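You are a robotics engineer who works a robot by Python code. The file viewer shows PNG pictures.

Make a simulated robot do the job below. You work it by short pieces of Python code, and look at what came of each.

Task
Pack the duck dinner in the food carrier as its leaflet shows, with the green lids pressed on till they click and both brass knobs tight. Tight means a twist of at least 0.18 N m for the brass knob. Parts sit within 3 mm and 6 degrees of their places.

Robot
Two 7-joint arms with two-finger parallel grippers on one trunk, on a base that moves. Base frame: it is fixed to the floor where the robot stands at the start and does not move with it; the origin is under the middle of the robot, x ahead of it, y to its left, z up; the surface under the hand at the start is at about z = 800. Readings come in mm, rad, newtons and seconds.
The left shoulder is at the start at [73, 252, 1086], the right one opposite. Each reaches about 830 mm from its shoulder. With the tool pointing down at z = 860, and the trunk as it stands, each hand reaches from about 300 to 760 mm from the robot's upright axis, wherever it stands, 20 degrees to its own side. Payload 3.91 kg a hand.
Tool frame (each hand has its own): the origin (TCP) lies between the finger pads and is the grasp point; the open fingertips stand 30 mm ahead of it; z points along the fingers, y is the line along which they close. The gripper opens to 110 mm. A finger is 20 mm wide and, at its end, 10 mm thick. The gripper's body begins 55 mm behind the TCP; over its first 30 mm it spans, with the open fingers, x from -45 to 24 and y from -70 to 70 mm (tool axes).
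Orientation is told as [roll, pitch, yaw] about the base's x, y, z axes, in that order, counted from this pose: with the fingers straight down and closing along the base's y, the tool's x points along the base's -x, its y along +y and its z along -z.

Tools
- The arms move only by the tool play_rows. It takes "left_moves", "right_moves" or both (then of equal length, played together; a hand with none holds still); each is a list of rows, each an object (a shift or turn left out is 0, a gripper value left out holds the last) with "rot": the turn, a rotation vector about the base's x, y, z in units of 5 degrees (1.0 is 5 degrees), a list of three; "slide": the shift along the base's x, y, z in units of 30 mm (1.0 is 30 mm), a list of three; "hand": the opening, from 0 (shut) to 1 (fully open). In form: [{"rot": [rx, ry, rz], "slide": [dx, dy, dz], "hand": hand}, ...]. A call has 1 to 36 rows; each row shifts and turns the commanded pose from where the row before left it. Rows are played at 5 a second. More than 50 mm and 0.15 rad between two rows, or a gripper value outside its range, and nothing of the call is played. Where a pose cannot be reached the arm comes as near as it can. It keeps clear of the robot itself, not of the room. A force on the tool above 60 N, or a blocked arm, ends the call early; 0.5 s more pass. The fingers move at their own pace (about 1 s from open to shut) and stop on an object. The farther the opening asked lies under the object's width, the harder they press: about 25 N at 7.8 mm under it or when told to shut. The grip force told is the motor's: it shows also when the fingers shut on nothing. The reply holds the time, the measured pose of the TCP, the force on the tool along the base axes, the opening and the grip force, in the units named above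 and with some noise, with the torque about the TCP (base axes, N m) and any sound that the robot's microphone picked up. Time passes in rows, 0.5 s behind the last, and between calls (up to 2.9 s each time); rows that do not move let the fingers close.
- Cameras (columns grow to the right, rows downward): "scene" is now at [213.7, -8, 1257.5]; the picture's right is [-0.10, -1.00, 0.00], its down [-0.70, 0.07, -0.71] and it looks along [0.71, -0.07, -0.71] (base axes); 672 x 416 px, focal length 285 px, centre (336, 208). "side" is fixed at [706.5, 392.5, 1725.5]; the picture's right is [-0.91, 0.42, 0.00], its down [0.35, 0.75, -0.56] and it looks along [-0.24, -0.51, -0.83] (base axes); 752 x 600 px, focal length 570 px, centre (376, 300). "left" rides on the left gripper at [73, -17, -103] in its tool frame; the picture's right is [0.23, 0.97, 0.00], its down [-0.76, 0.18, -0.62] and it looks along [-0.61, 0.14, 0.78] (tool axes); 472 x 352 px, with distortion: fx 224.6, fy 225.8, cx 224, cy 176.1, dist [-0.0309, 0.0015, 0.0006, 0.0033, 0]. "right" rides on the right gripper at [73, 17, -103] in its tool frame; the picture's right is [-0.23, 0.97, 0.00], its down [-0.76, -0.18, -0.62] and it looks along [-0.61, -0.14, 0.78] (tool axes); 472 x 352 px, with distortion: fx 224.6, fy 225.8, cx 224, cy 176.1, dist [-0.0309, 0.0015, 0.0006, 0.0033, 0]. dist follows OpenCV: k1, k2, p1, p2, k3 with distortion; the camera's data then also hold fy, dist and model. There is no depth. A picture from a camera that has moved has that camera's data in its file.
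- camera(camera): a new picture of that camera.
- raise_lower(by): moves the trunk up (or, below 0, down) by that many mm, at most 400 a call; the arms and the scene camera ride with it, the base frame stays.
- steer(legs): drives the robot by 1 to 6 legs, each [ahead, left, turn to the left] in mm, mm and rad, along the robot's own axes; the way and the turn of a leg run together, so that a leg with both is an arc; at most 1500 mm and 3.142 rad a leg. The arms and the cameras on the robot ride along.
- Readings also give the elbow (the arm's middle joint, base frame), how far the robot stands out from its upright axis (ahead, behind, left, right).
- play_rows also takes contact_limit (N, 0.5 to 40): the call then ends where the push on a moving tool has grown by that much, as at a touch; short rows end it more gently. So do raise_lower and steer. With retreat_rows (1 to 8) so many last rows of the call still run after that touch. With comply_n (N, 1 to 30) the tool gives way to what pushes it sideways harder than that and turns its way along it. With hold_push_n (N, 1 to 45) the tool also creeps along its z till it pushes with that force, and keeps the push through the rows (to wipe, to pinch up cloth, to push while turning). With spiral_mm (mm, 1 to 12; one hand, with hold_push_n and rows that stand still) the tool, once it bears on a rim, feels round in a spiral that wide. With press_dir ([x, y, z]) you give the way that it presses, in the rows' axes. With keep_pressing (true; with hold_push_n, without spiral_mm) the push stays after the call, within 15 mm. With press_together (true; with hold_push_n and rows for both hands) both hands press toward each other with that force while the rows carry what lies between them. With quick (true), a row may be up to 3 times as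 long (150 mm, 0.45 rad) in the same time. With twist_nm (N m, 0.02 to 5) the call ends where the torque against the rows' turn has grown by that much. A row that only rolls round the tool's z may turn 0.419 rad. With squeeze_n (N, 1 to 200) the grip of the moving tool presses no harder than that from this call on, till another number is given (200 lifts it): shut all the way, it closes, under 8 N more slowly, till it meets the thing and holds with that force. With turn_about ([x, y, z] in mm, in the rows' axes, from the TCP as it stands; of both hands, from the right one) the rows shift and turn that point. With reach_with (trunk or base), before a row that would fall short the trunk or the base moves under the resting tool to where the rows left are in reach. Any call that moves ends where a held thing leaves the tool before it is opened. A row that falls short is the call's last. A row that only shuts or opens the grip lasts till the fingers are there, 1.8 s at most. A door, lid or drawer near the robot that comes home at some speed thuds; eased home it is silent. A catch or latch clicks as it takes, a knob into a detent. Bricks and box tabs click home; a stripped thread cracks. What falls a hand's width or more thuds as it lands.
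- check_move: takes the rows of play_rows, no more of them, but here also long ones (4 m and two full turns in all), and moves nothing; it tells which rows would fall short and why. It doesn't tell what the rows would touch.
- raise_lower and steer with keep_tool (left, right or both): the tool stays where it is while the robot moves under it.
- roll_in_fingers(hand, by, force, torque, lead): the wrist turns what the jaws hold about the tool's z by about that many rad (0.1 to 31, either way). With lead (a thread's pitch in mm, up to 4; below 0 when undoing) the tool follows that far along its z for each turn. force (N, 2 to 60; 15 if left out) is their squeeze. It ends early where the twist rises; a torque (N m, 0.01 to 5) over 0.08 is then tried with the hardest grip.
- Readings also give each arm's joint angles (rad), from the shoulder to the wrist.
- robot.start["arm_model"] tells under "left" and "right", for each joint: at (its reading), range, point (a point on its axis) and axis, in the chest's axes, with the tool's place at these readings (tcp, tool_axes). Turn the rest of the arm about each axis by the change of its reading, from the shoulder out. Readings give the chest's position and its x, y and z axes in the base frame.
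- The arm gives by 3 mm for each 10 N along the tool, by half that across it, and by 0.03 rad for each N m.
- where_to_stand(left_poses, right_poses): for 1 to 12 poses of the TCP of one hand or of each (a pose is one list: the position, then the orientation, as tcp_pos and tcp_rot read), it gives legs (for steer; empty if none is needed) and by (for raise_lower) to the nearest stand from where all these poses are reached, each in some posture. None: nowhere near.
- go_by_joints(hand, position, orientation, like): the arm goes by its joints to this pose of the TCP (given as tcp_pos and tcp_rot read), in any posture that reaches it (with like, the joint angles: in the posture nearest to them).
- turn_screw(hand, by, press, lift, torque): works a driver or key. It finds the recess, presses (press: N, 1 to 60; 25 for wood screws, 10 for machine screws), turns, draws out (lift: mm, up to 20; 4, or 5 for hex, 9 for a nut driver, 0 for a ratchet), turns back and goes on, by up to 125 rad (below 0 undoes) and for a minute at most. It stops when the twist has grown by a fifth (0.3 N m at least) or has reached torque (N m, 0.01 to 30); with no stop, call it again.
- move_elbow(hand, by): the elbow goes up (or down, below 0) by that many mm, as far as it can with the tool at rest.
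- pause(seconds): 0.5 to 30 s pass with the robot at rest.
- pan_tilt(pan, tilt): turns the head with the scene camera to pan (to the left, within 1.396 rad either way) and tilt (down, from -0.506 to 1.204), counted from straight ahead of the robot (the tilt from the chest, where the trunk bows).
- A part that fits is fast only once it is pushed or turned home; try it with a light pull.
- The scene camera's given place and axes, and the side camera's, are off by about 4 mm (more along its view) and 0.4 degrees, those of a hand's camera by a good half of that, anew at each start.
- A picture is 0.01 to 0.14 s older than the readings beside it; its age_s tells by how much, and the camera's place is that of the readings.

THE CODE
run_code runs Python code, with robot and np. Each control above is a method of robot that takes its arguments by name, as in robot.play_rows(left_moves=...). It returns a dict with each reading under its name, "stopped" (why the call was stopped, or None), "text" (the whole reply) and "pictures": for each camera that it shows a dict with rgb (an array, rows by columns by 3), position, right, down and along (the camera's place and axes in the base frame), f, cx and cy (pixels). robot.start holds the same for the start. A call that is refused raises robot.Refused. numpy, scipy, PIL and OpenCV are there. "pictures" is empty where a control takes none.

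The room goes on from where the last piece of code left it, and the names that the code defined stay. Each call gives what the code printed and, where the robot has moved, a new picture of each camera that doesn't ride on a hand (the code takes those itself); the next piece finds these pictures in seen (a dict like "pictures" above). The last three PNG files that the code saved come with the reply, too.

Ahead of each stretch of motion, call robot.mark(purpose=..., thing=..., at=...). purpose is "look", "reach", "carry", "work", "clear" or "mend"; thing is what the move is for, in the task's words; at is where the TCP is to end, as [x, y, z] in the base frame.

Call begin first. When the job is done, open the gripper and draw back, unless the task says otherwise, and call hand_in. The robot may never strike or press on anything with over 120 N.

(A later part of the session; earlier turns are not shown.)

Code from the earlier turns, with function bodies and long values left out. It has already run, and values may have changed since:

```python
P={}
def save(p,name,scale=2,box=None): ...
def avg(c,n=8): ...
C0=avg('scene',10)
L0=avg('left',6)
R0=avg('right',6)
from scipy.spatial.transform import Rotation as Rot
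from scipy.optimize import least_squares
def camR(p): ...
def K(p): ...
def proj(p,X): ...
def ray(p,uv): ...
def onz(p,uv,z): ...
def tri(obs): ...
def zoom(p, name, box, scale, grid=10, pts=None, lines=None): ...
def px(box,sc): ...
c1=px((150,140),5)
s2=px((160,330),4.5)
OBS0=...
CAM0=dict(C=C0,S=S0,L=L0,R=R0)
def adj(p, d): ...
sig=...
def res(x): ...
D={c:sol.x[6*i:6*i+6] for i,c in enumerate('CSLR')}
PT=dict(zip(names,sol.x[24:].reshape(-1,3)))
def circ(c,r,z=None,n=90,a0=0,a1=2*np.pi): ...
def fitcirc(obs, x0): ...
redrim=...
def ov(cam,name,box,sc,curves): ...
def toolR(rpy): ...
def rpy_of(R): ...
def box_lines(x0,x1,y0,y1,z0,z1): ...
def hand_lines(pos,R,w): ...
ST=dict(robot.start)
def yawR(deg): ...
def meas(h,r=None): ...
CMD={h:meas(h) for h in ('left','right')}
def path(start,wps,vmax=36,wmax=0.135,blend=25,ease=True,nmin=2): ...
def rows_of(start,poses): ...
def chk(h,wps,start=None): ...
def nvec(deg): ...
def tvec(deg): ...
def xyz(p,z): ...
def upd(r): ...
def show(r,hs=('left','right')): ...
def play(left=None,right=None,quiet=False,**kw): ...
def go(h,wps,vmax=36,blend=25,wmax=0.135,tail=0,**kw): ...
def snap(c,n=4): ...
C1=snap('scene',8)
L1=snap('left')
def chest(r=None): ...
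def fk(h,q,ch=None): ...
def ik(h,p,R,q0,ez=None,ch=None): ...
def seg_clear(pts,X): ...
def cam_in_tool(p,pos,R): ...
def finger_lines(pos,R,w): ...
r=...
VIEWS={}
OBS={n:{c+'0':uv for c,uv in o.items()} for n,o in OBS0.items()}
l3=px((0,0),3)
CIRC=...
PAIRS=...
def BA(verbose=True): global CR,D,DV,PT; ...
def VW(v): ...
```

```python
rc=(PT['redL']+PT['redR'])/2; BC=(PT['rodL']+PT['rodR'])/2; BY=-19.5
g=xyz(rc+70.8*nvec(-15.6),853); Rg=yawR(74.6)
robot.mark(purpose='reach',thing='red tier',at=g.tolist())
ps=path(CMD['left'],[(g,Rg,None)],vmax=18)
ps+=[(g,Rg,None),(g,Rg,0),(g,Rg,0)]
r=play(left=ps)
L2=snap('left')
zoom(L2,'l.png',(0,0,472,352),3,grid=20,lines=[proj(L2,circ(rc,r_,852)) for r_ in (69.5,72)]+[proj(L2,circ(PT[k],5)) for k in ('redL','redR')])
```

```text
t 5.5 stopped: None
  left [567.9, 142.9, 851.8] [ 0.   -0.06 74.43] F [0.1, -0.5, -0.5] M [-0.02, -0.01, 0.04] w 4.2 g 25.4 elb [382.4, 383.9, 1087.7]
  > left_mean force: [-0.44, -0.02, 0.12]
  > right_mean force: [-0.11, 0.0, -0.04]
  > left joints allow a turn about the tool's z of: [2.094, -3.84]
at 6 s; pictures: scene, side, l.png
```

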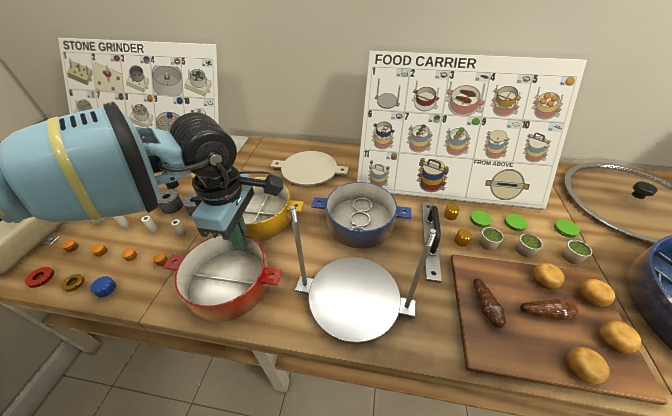

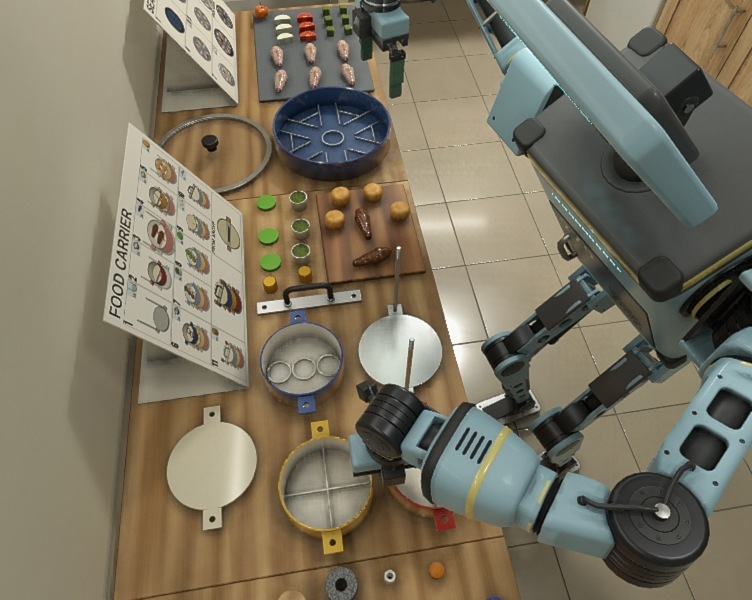

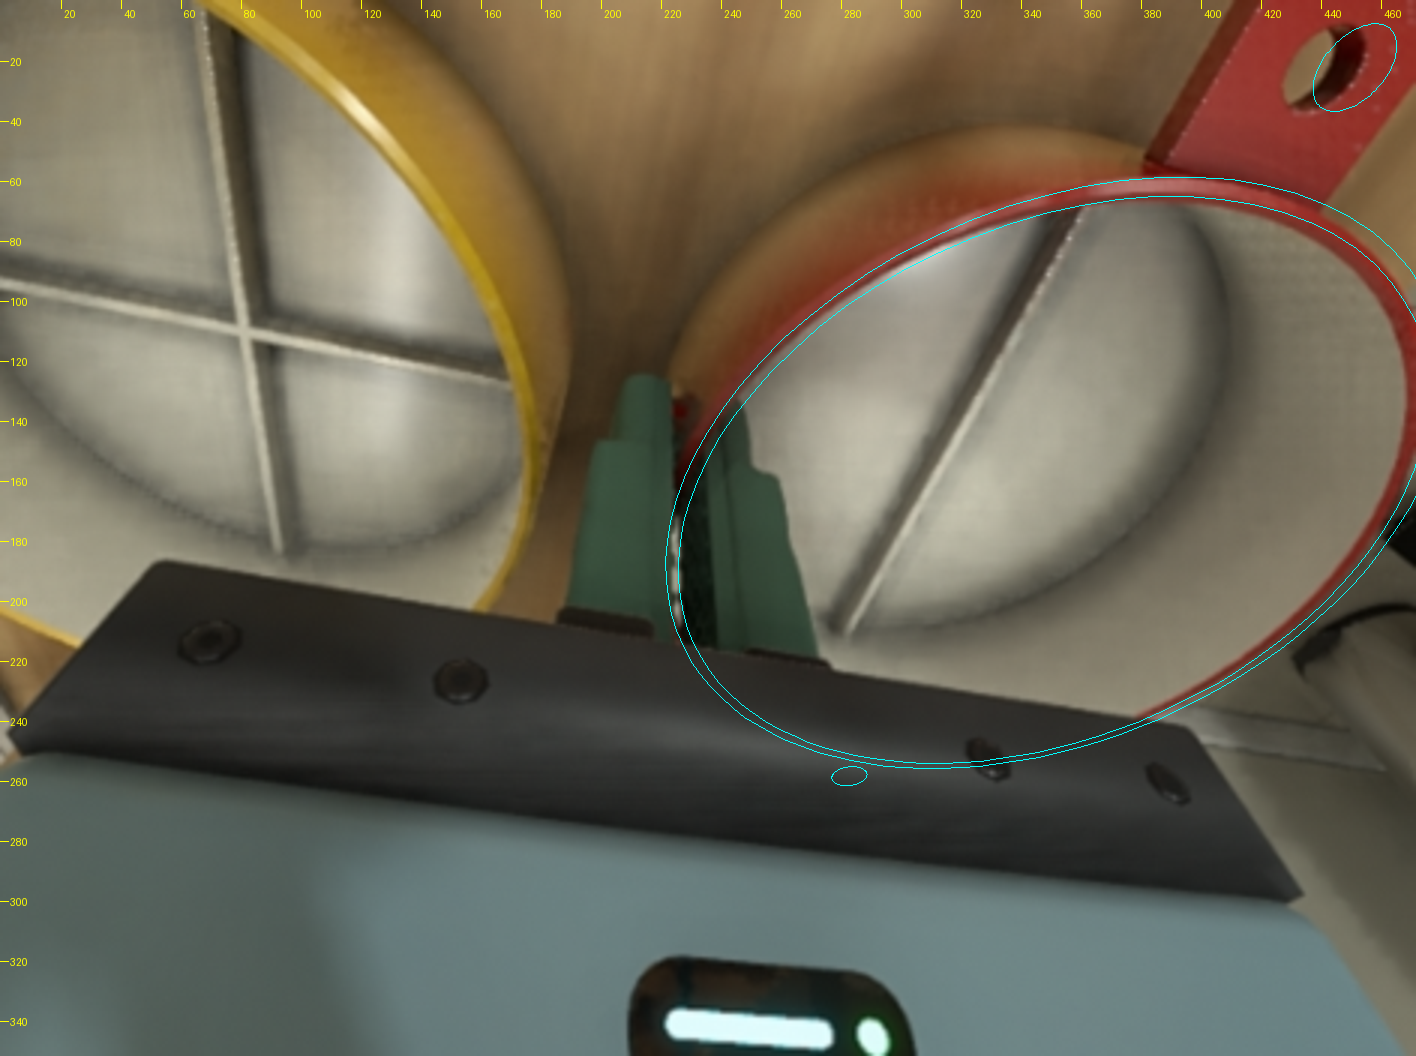

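```python
Rd=yawR(BY+90+0.2); d=BC+70.8*nvec(BY)
robot.mark(purpose='carry',thing='red tier',at=xyz(d,861).tolist())
r=go('left',[(xyz(g,1075),Rg,None),(xyz(d,1075),Rd,None),(xyz(d,1020),Rd,None)],vmax=30,blend=30,tail=3)
L3=snap('left'); C3=snap('scene',6); S3=snap('side',6)
rods=[np.array([PT['rodL'],PT['rodLb']]),np.array([PT['rodR'],PT['rodRb']]),circ(PT['rodL'],4),circ(PT['rodR'],4)]
ov(L3,'l.png',(0,0,472,352),3,rods); ov(C3,'c.png',(260,140,470,300),7,rods); ov(S3,'s.png',(340,210,470,400),6,rods)
```

```text
t 10.0 stopped: None
  left [516.3, -79.7, 1019.6] [-0.11  0.   70.7 ] F [-0.4, -0.2, -2.1] M [-0.05, -0.13, 0.0] w 4.3 g 24.8 elb [388.2, 200.6, 1175.2]
  > left_mean force: [-0.07, 0.11, -2.54]
  > right_mean force: [0.19, -0.17, -0.04]
  > left joints allow a turn about the tool's z of: [2.269, -3.84]
at 10 s; pictures: scene, side, l.png, c.png, s.png
```

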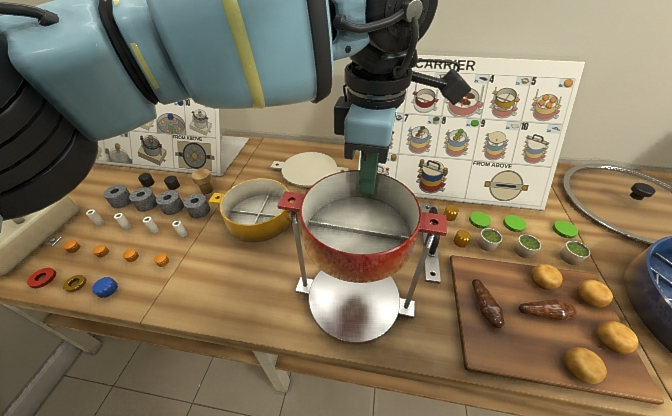

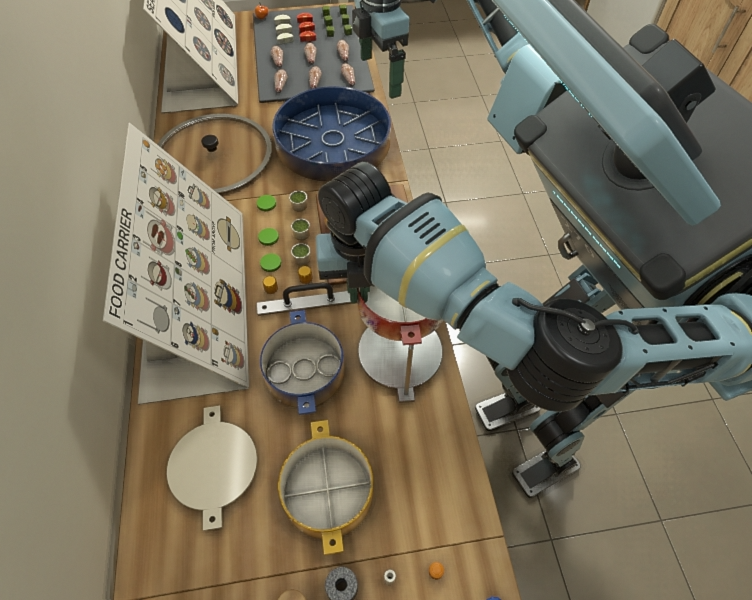

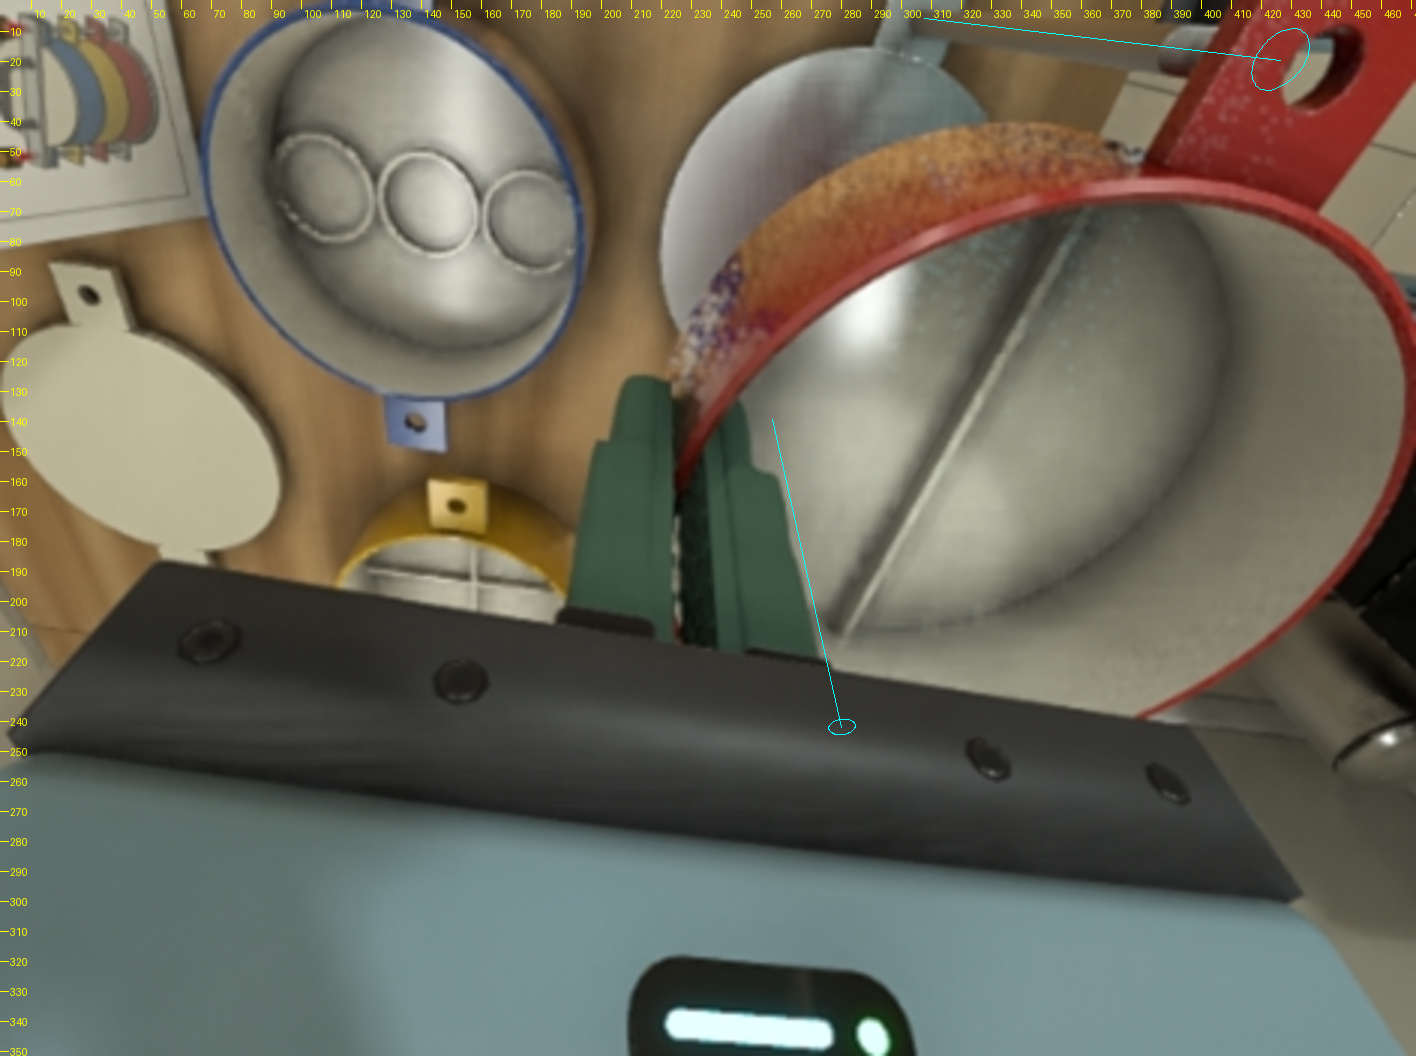

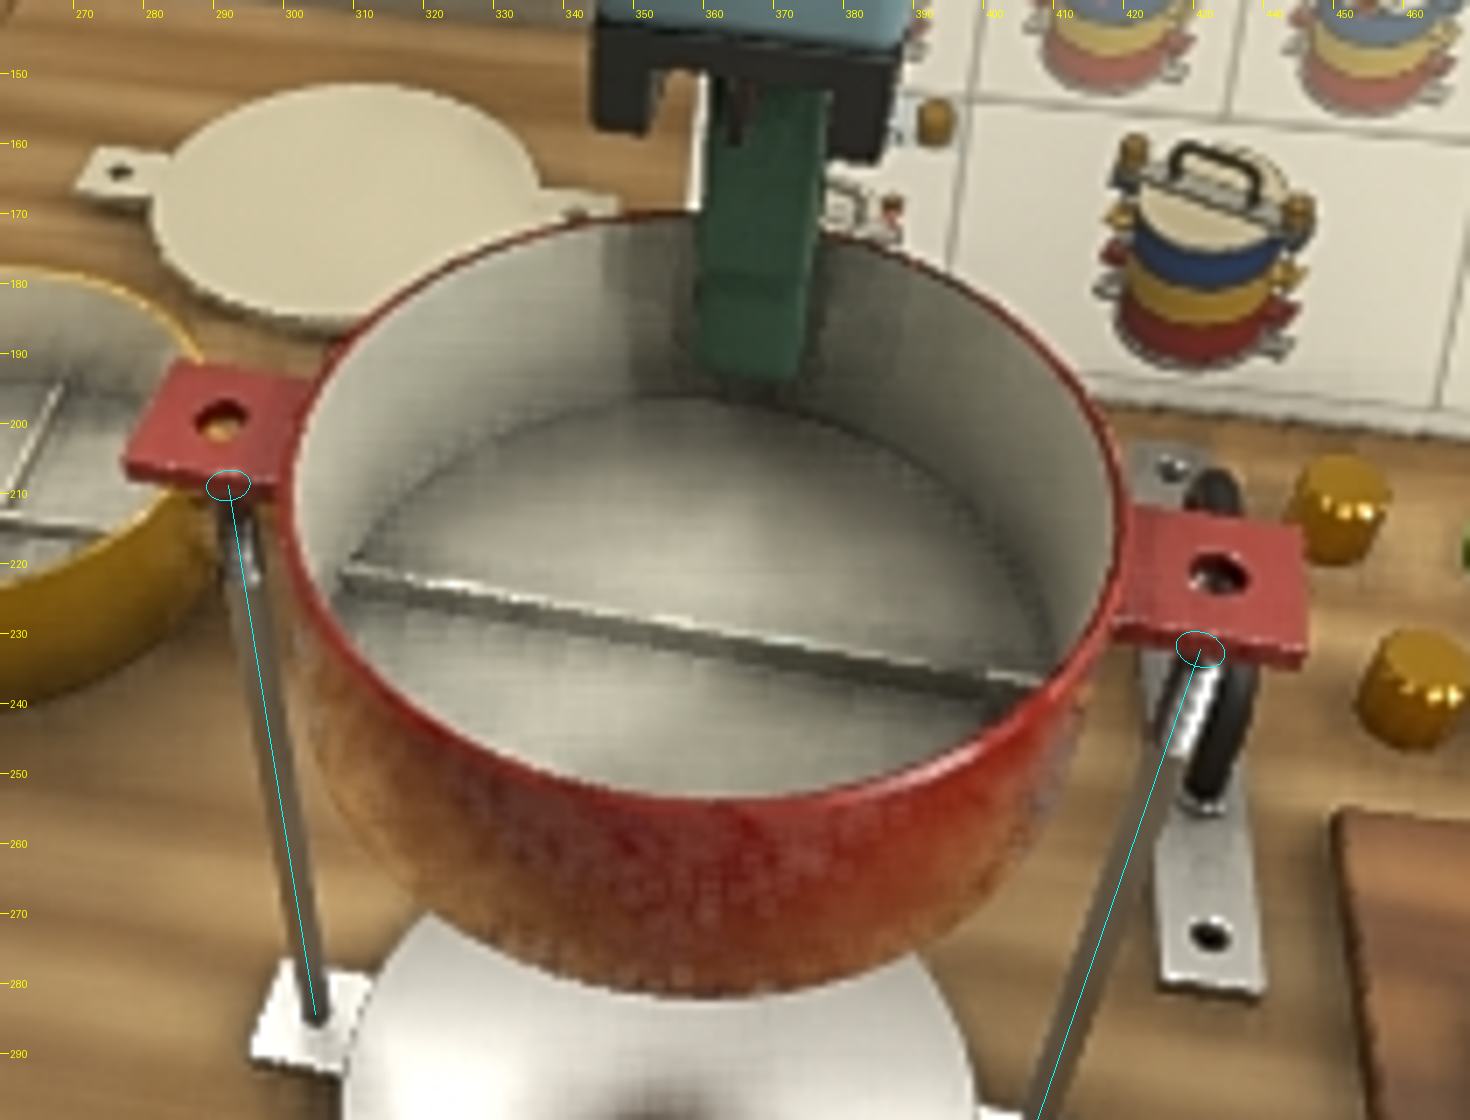

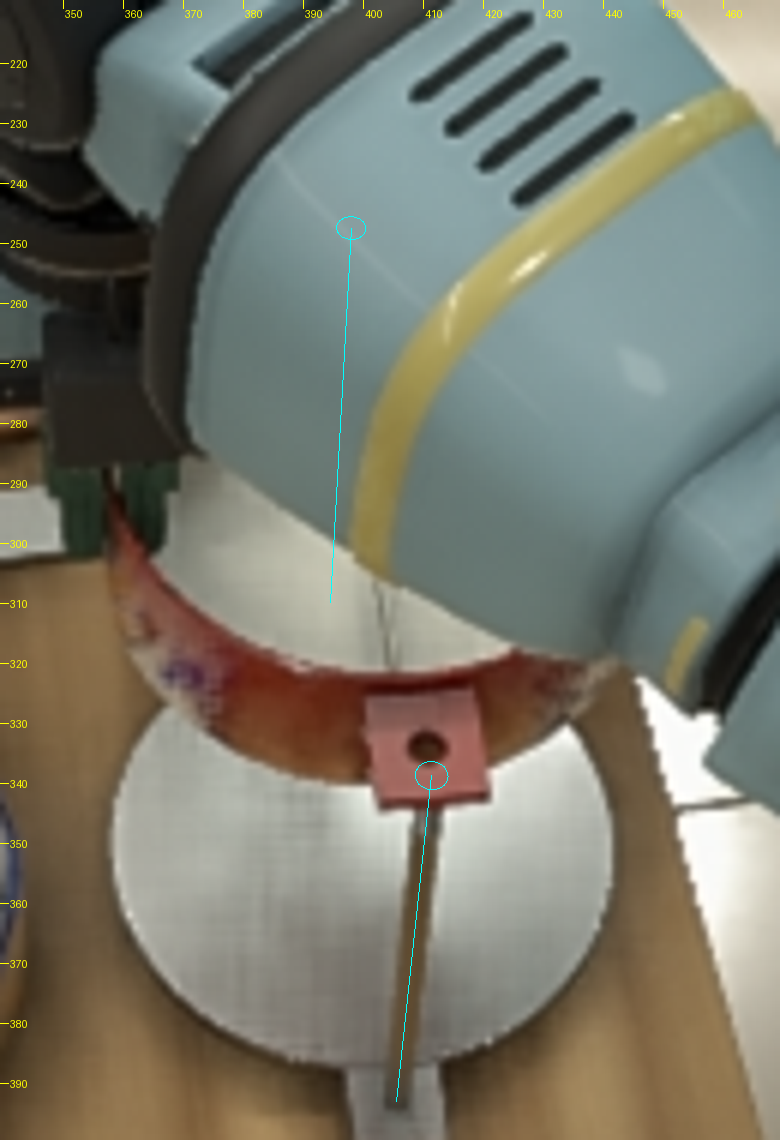

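```python
VIEWS.update(L3=L3['raw'],C3=C3['raw'],S3=S3['raw'])
c3=px((260,140),7); s3=px((340,210),6)
OBS['hL']={'C3':c3(221,419),'S3':s3(427,747)}
OBS['hR']={'C3':c3(1219,574),'L3':l3(1323,70)}
OBS['hanN']['C3']=c3(1210,937); OBS['covL']['C3']=c3(120,172); OBS['rodLb']['C3']=c3(316,1015); OBS['hanF']['C3']=c3(1173,469)
OBS['covR']['L3']=l3(89,295); OBS['bluL']['L3']=l3(416,422); OBS['yelR']['L3']=l3(456,506); OBS['rodRb']['L3']=l3(900,17)
PAIRS.append(('hL','hR',None))
BA()
print(PT['hL']-PT['rodL'],PT['hR']-PT['rodR'])
V=VW('L3'); 
ov(V,'l.png',(280,0,472,80),7,[circ(PT['rodR'],3.5,z) for z in (998,978)]+[circ(PT['rodR'],3,z) for z in (940,900,850,811.5)]+[circ(PT['hR'],5),circ(PT['hR'],5,PT['hR'][2]-4)])
```

```text
C [-2.31  2.63  0.93] [ 0.3  -0.24  0.57]
S [ 0.08 -1.64  3.7 ] [ 0.09  0.1  -0.15]
L [-0.55 -0.31  0.79] [-0.2   0.12 -0.1 ]
R [-0.79  1.1  -1.84] [-0.1  -0.   -0.01]
C0 [ 0.03  0.17 -0.03] [ 0.01 -0.   -0.  ]
S0 [-0.  0.  0.] [-0. -0. -0.]
L0 [ 0.06  0.08 -0.23] [-0.    0.03 -0.03]
R0 [-0.13  0.16 -0.09] [-0.01 -0.   -0.  ]
L1 [-1.43 -0.15  0.47] [-0.01 -0.03 -0.01]
L3 [ 0.53  0.01 -0.11] [-0.01  0.01  0.04]
C3 [-0.15 -0.04  0.05] [ 0.   -0.    0.01]
S3 [ 0. -0.  0.] [ 0.  0. -0.]
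redL [522.02 246.44 846.43] {}
redR [475.27  78.83 846.45] {}
yelL [686.93 205.52 846.4 ] {'L1': [0.0, 0.5]}
yelR [640.37  38.19 846.54] {}
bluL [645.11 -10.41 846.2 ] {'S0': [0.5, -0.1]}
bluR [ 598.51 -177.85  846.37] {}
covL [840.85  90.93 812.75] {}
covR [795.   -76.84 812.74] {}
hanN [ 477.31 -204.23  808.12] {}
hanF [ 644.89 -250.81  808.18] {}
rodL [477.6   26.15 997.65] {}
rodR [ 419.68 -138.03  997.73] {}
rodLb [477.58  26.21 810.83] {}
rodRb [ 419.78 -138.12  810.7 ] {'L3': [5.8, 0.3]}
cup1 [ 535.33 -336.99  828.29] {}
cup2 [ 512.17 -400.51  827.82] {}
cup3 [ 487.92 -479.35  828.47] {}
lid1 [ 597.54 -351.48  808.5 ] {}
lid2 [ 579.77 -419.07  808.59] {}
lid3 [ 552.38 -513.    808.95] {}
yelX [663.36 121.97 811.15] {'L0': [1.4, 1.1], 'L1': [0.1, -0.5]}
hL [ 479.59   26.12 1013.09] {}
hR [ 422.58 -138.18 1013.24] {}
{'redrim': array([498.7 , 162.7 , 851.89,  70.85]), 'yelrim': array([663.63, 121.82, 851.32,  70.66])}
redL 174.0 [498.64 162.64 846.44] -15.59
yelL 173.7 [663.65 121.85 846.47] -15.55
bluL 173.8 [621.81 -94.13 846.29] -15.55
covL 173.9 [817.93   7.04 812.74] -15.29
hanF 173.9 [ 561.1  -227.52  808.15] -105.54
rodL 174.1 [448.64 -55.94 997.69] -19.43
rodLb 174.2 [448.68 -55.95 810.77] -19.38
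hL 173.9 [ 451.09  -56.03 1013.17] -19.14
[ 1.99 -0.03 15.45] [ 2.9  -0.15 15.51]
at 10 s; pictures: l.png
```

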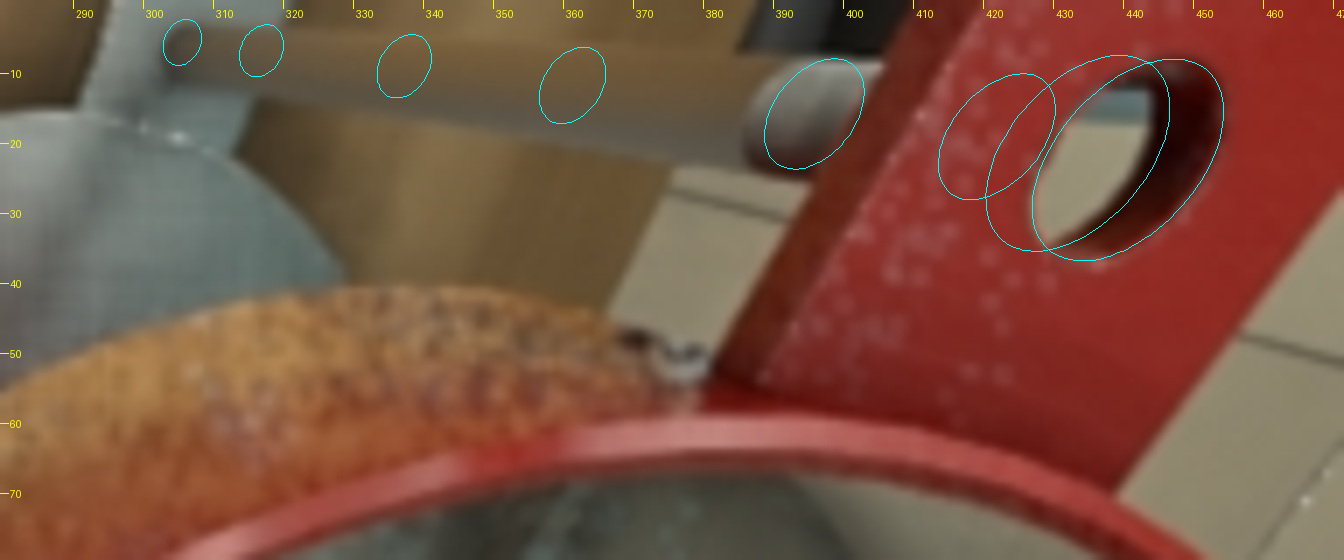

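```python
OBS['rodRb'].pop('L3')
robot.mark(purpose='carry',thing='red tier',at=xyz(d,861).tolist())
r=robot.move_elbow(hand='left',by=70); upd(r); show(r,('left',)); print(r['left_joint angles'])
def shifted(h,dp,dyaw=0,about=None):
    p,R=CMD[h]; Q=Rot.from_euler('z',dyaw,degrees=True).as_matrix(); c=p if about is None else np.array(about,float)
    return c+Q@(p-c)+np.array(dp,float),Q@R
L4=snap('left'); C4=snap('scene',6); S4=snap('side',6)
hol=[circ(PT['hL'],5),circ(PT['hR'],5),circ(PT['hanN'],5),circ(PT['rodLb'],4)]
ov(C4,'c.png',(260,140,470,300),7,hol); ov(S4,'s.png',(340,210,470,400),6,hol)
```

```text
t 11.1 stopped: None
  left [516.7, -80.7, 1020.4] [-0.11 -0.11 70.7 ] F [-0.3, 0.0, -0.9] M [0.02, -0.12, 0.01] w 4.3 g 24.9 elb [359.4, 180.7, 1243.5]
[2.653, -0.126, -1.995, 1.171, -0.873, 1.391, -0.798]
at 11 s; pictures: scene, side, c.png, s.png
```

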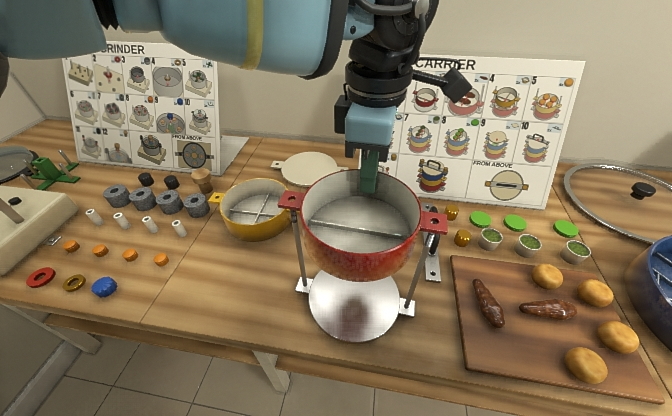

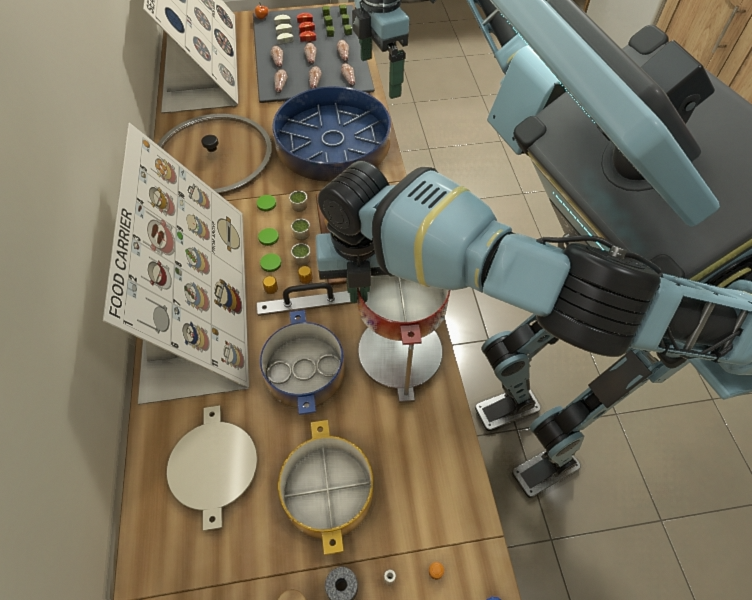

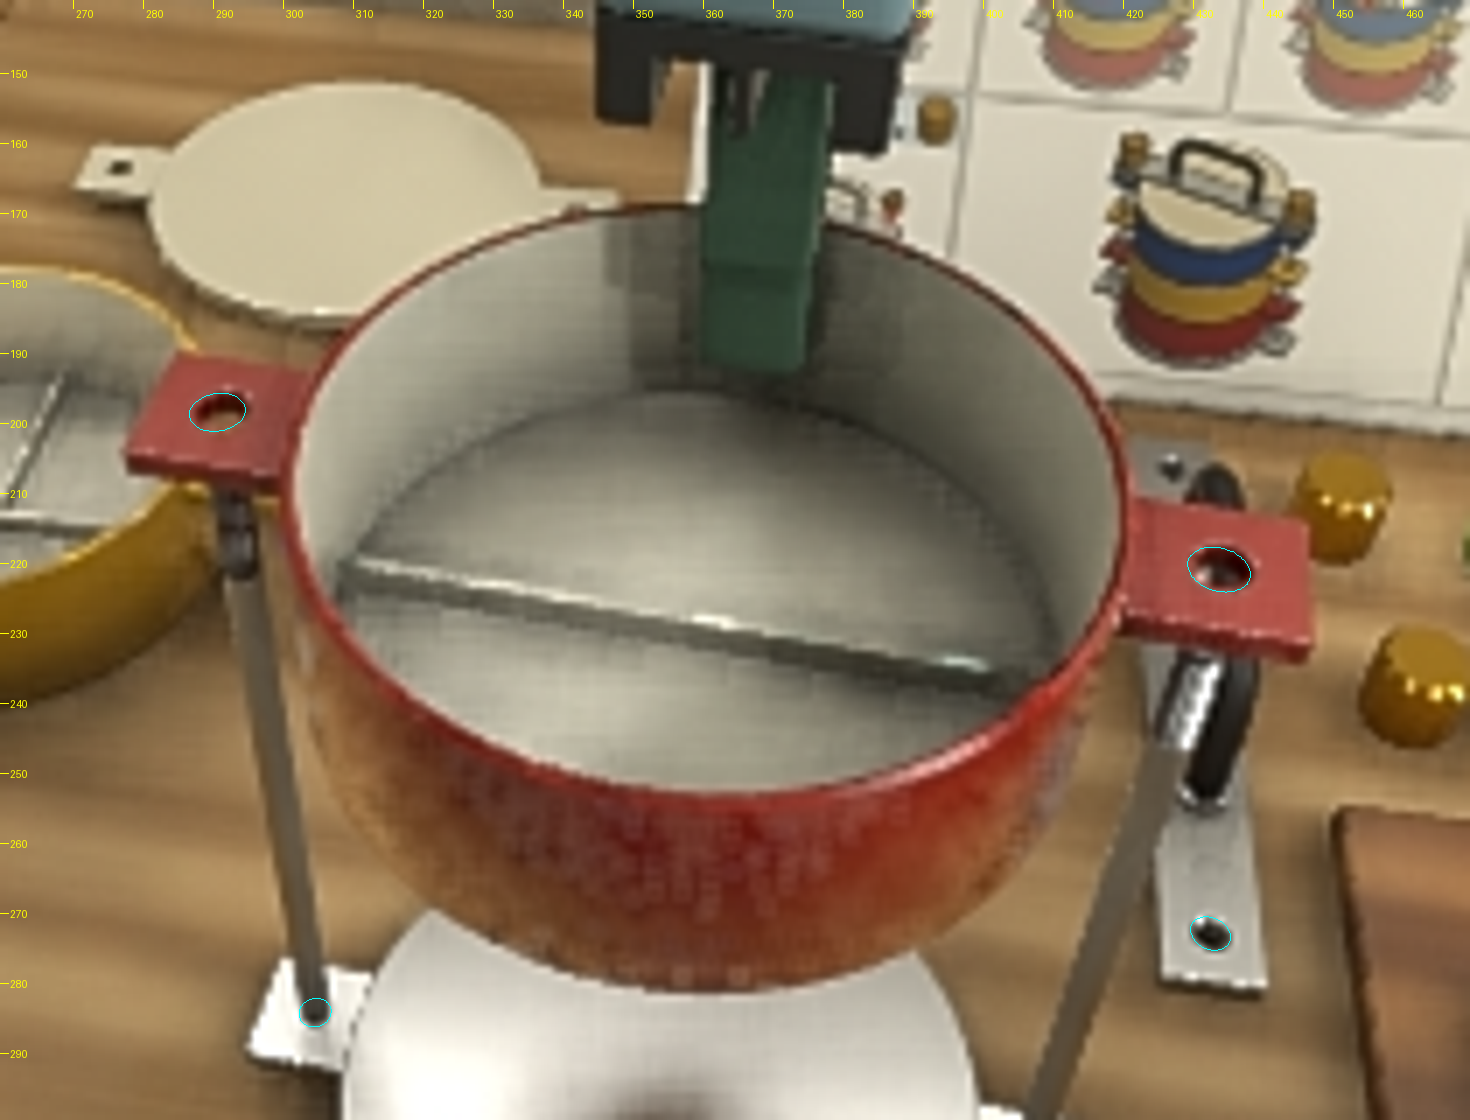

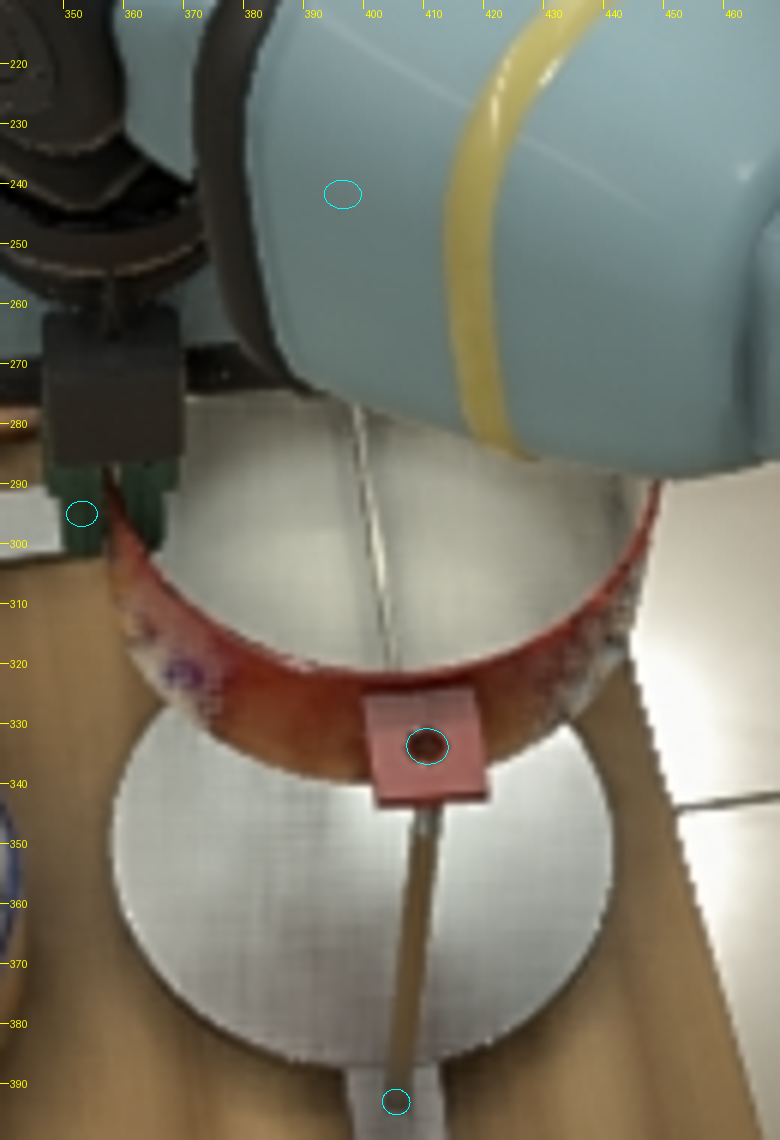

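```python
p,R=shifted('left',[-2.7,0.5,0],-0.29,about=(PT['hL']+PT['hR'])/2)
ps=[(p+[0,0,-3],R,None),(p+[0,0,-5],R,None),(p+[0,0,-8],R,None),(p+[0,0,-11],R,None),(p+[0,0,-14],R,None),(p+[0,0,-18],R,None),(p+[0,0,-24],R,None),(p+[0,0,-30],R,None)]
r=play(left=ps,contact_limit=3)
L4=snap('left'); C4=snap('scene',4)
zoom(C4,'c.png',(260,160,470,320),7); zoom(L4,'l.png',(280,0,472,80),7)
```

```text
t 13.3 stopped: None
  left [512.8, -80.8, 989.9] [ 0.11  0.06 70.19] F [0.2, 0.5, -0.9] M [-0.05, -0.17, -0.03] w 4.3 g 24.7 elb [363.8, 184.3, 1236.7]
  > left joints allow a turn about the tool's z of: [2.269, -1.222]
at 13 s; pictures: scene, side, c.png, l.png
```

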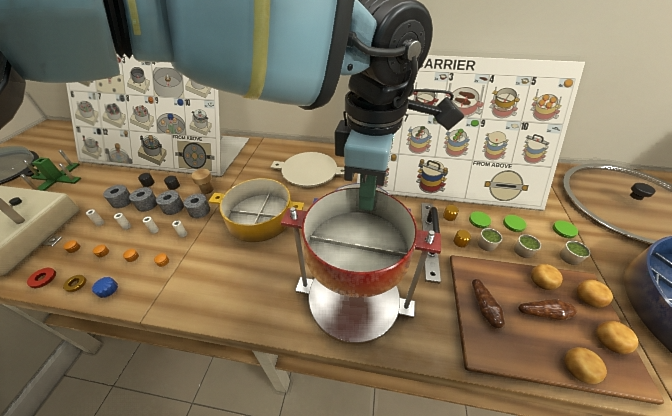

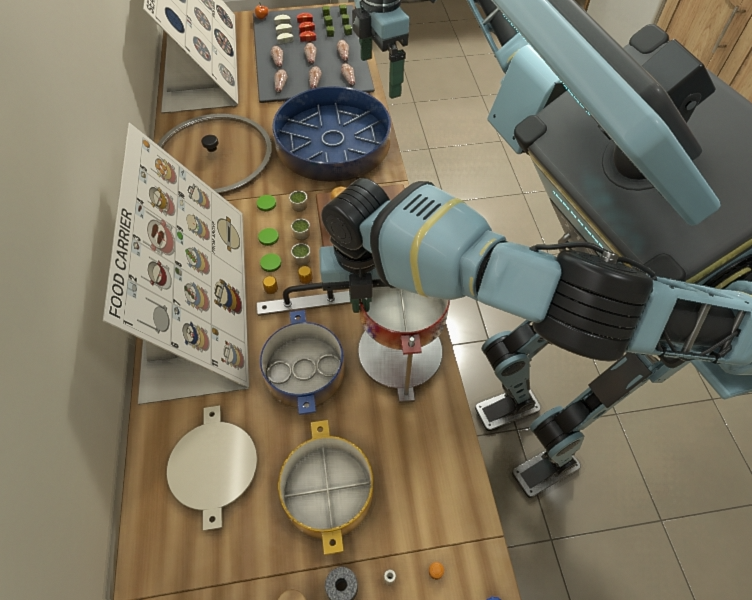

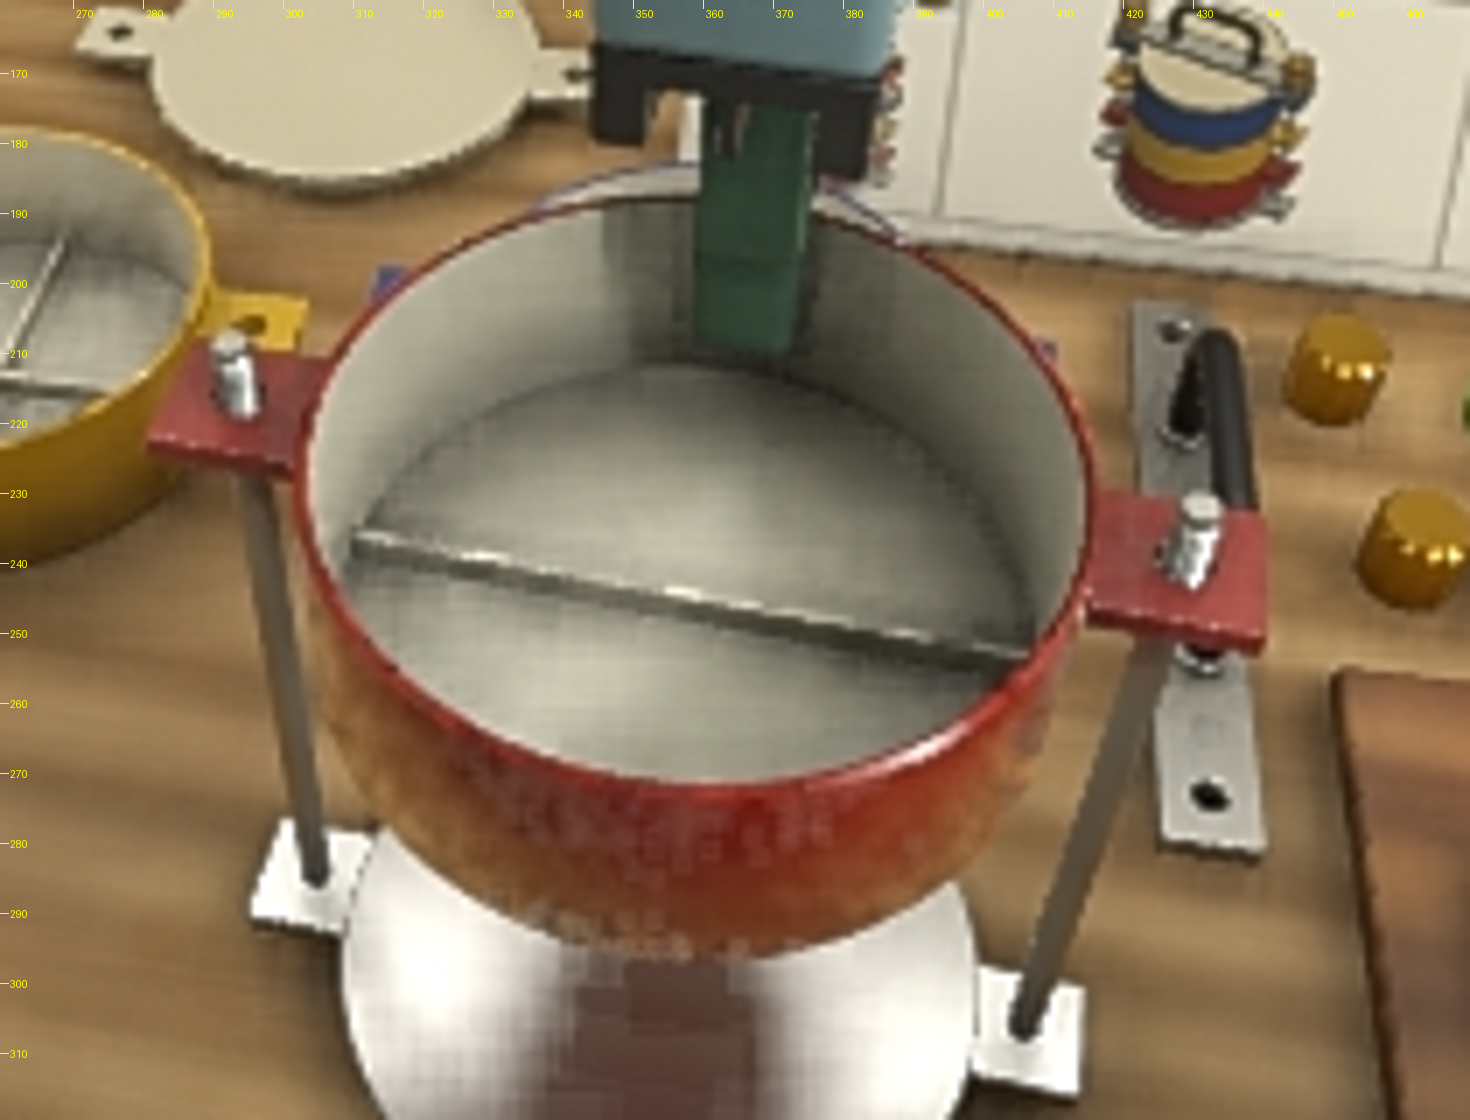

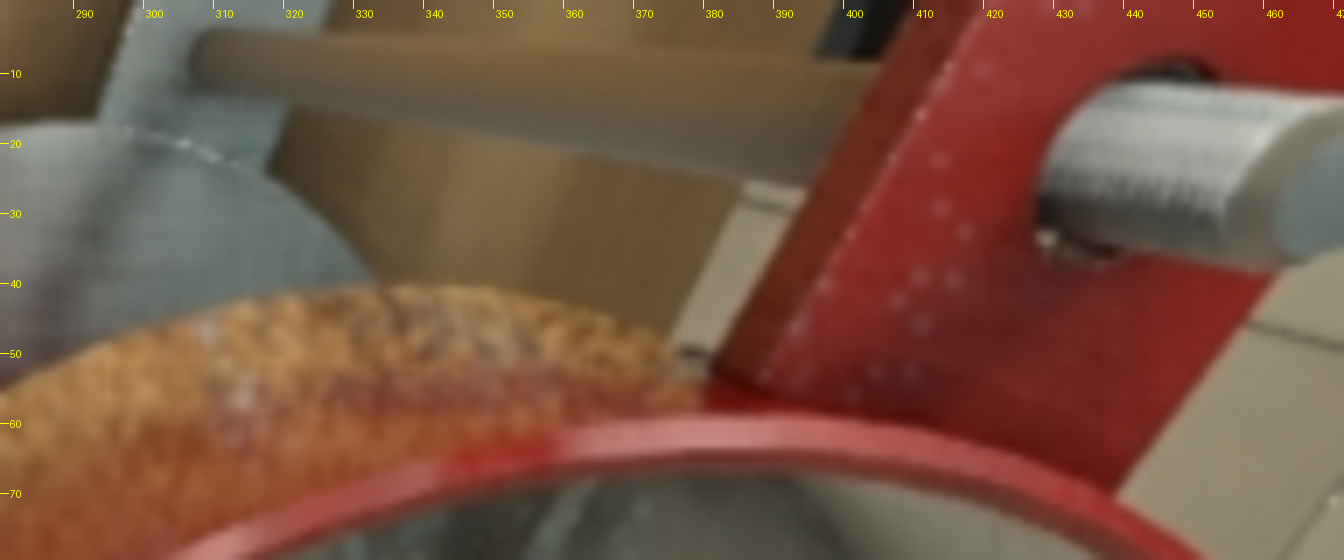

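```python
p,R=CMD['left']
r=go('left',[(xyz(p,873),R,None)],vmax=16)
print(np.round(seg_clear(fk('left',r['left_joint angles'])[2],PT['rodL'])))
if not r['stopped']:
    ps=[(xyz(p,z),R,None) for z in (869,866,864,862,860,858,856,854)]
    r=play(left=ps,contact_limit=3)
C4=snap('scene',4); L4=snap('left')
zoom(C4,'c.png',(260,190,470,350),7); zoom(L4,'l.png',(0,0,472,352),2.5)
```

```text
t 15.7 stopped: None
  left [513.8, -80.0, 871.4] [ 0.23  0.06 70.19] F [-0.1, 0.6, -2.1] M [-0.03, -0.08, 0.01] w 4.3 g 25.1 elb [384.4, 171.1, 1180.7]
  > left joints allow a turn about the tool's z of: [2.269, -0.175]
[ 77. 104.]
t 17.2 stopped: stopped in row 5 (left hand): the force on the tool changed by as much as was asked; the commanded pose now lies on the row's line, as far along as the tool got
  left [513.3, -80.6, 864.3] [ 0.23  0.06 70.19] F [0.3, -0.2, -1.9] M [-0.01, -0.09, 0.01] w 4.5 g 25.0 elb [386.1, 168.9, 1176.0]
  > left joints allow a turn about the tool's z of: [2.269, -0.175]
  > stopped in row 5 (left hand): the force on the tool changed by as much as was asked; the commanded pose now lies on the row's line, as far along as the tool got
at 17 s; pictures: scene, side, c.png, l.png
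```

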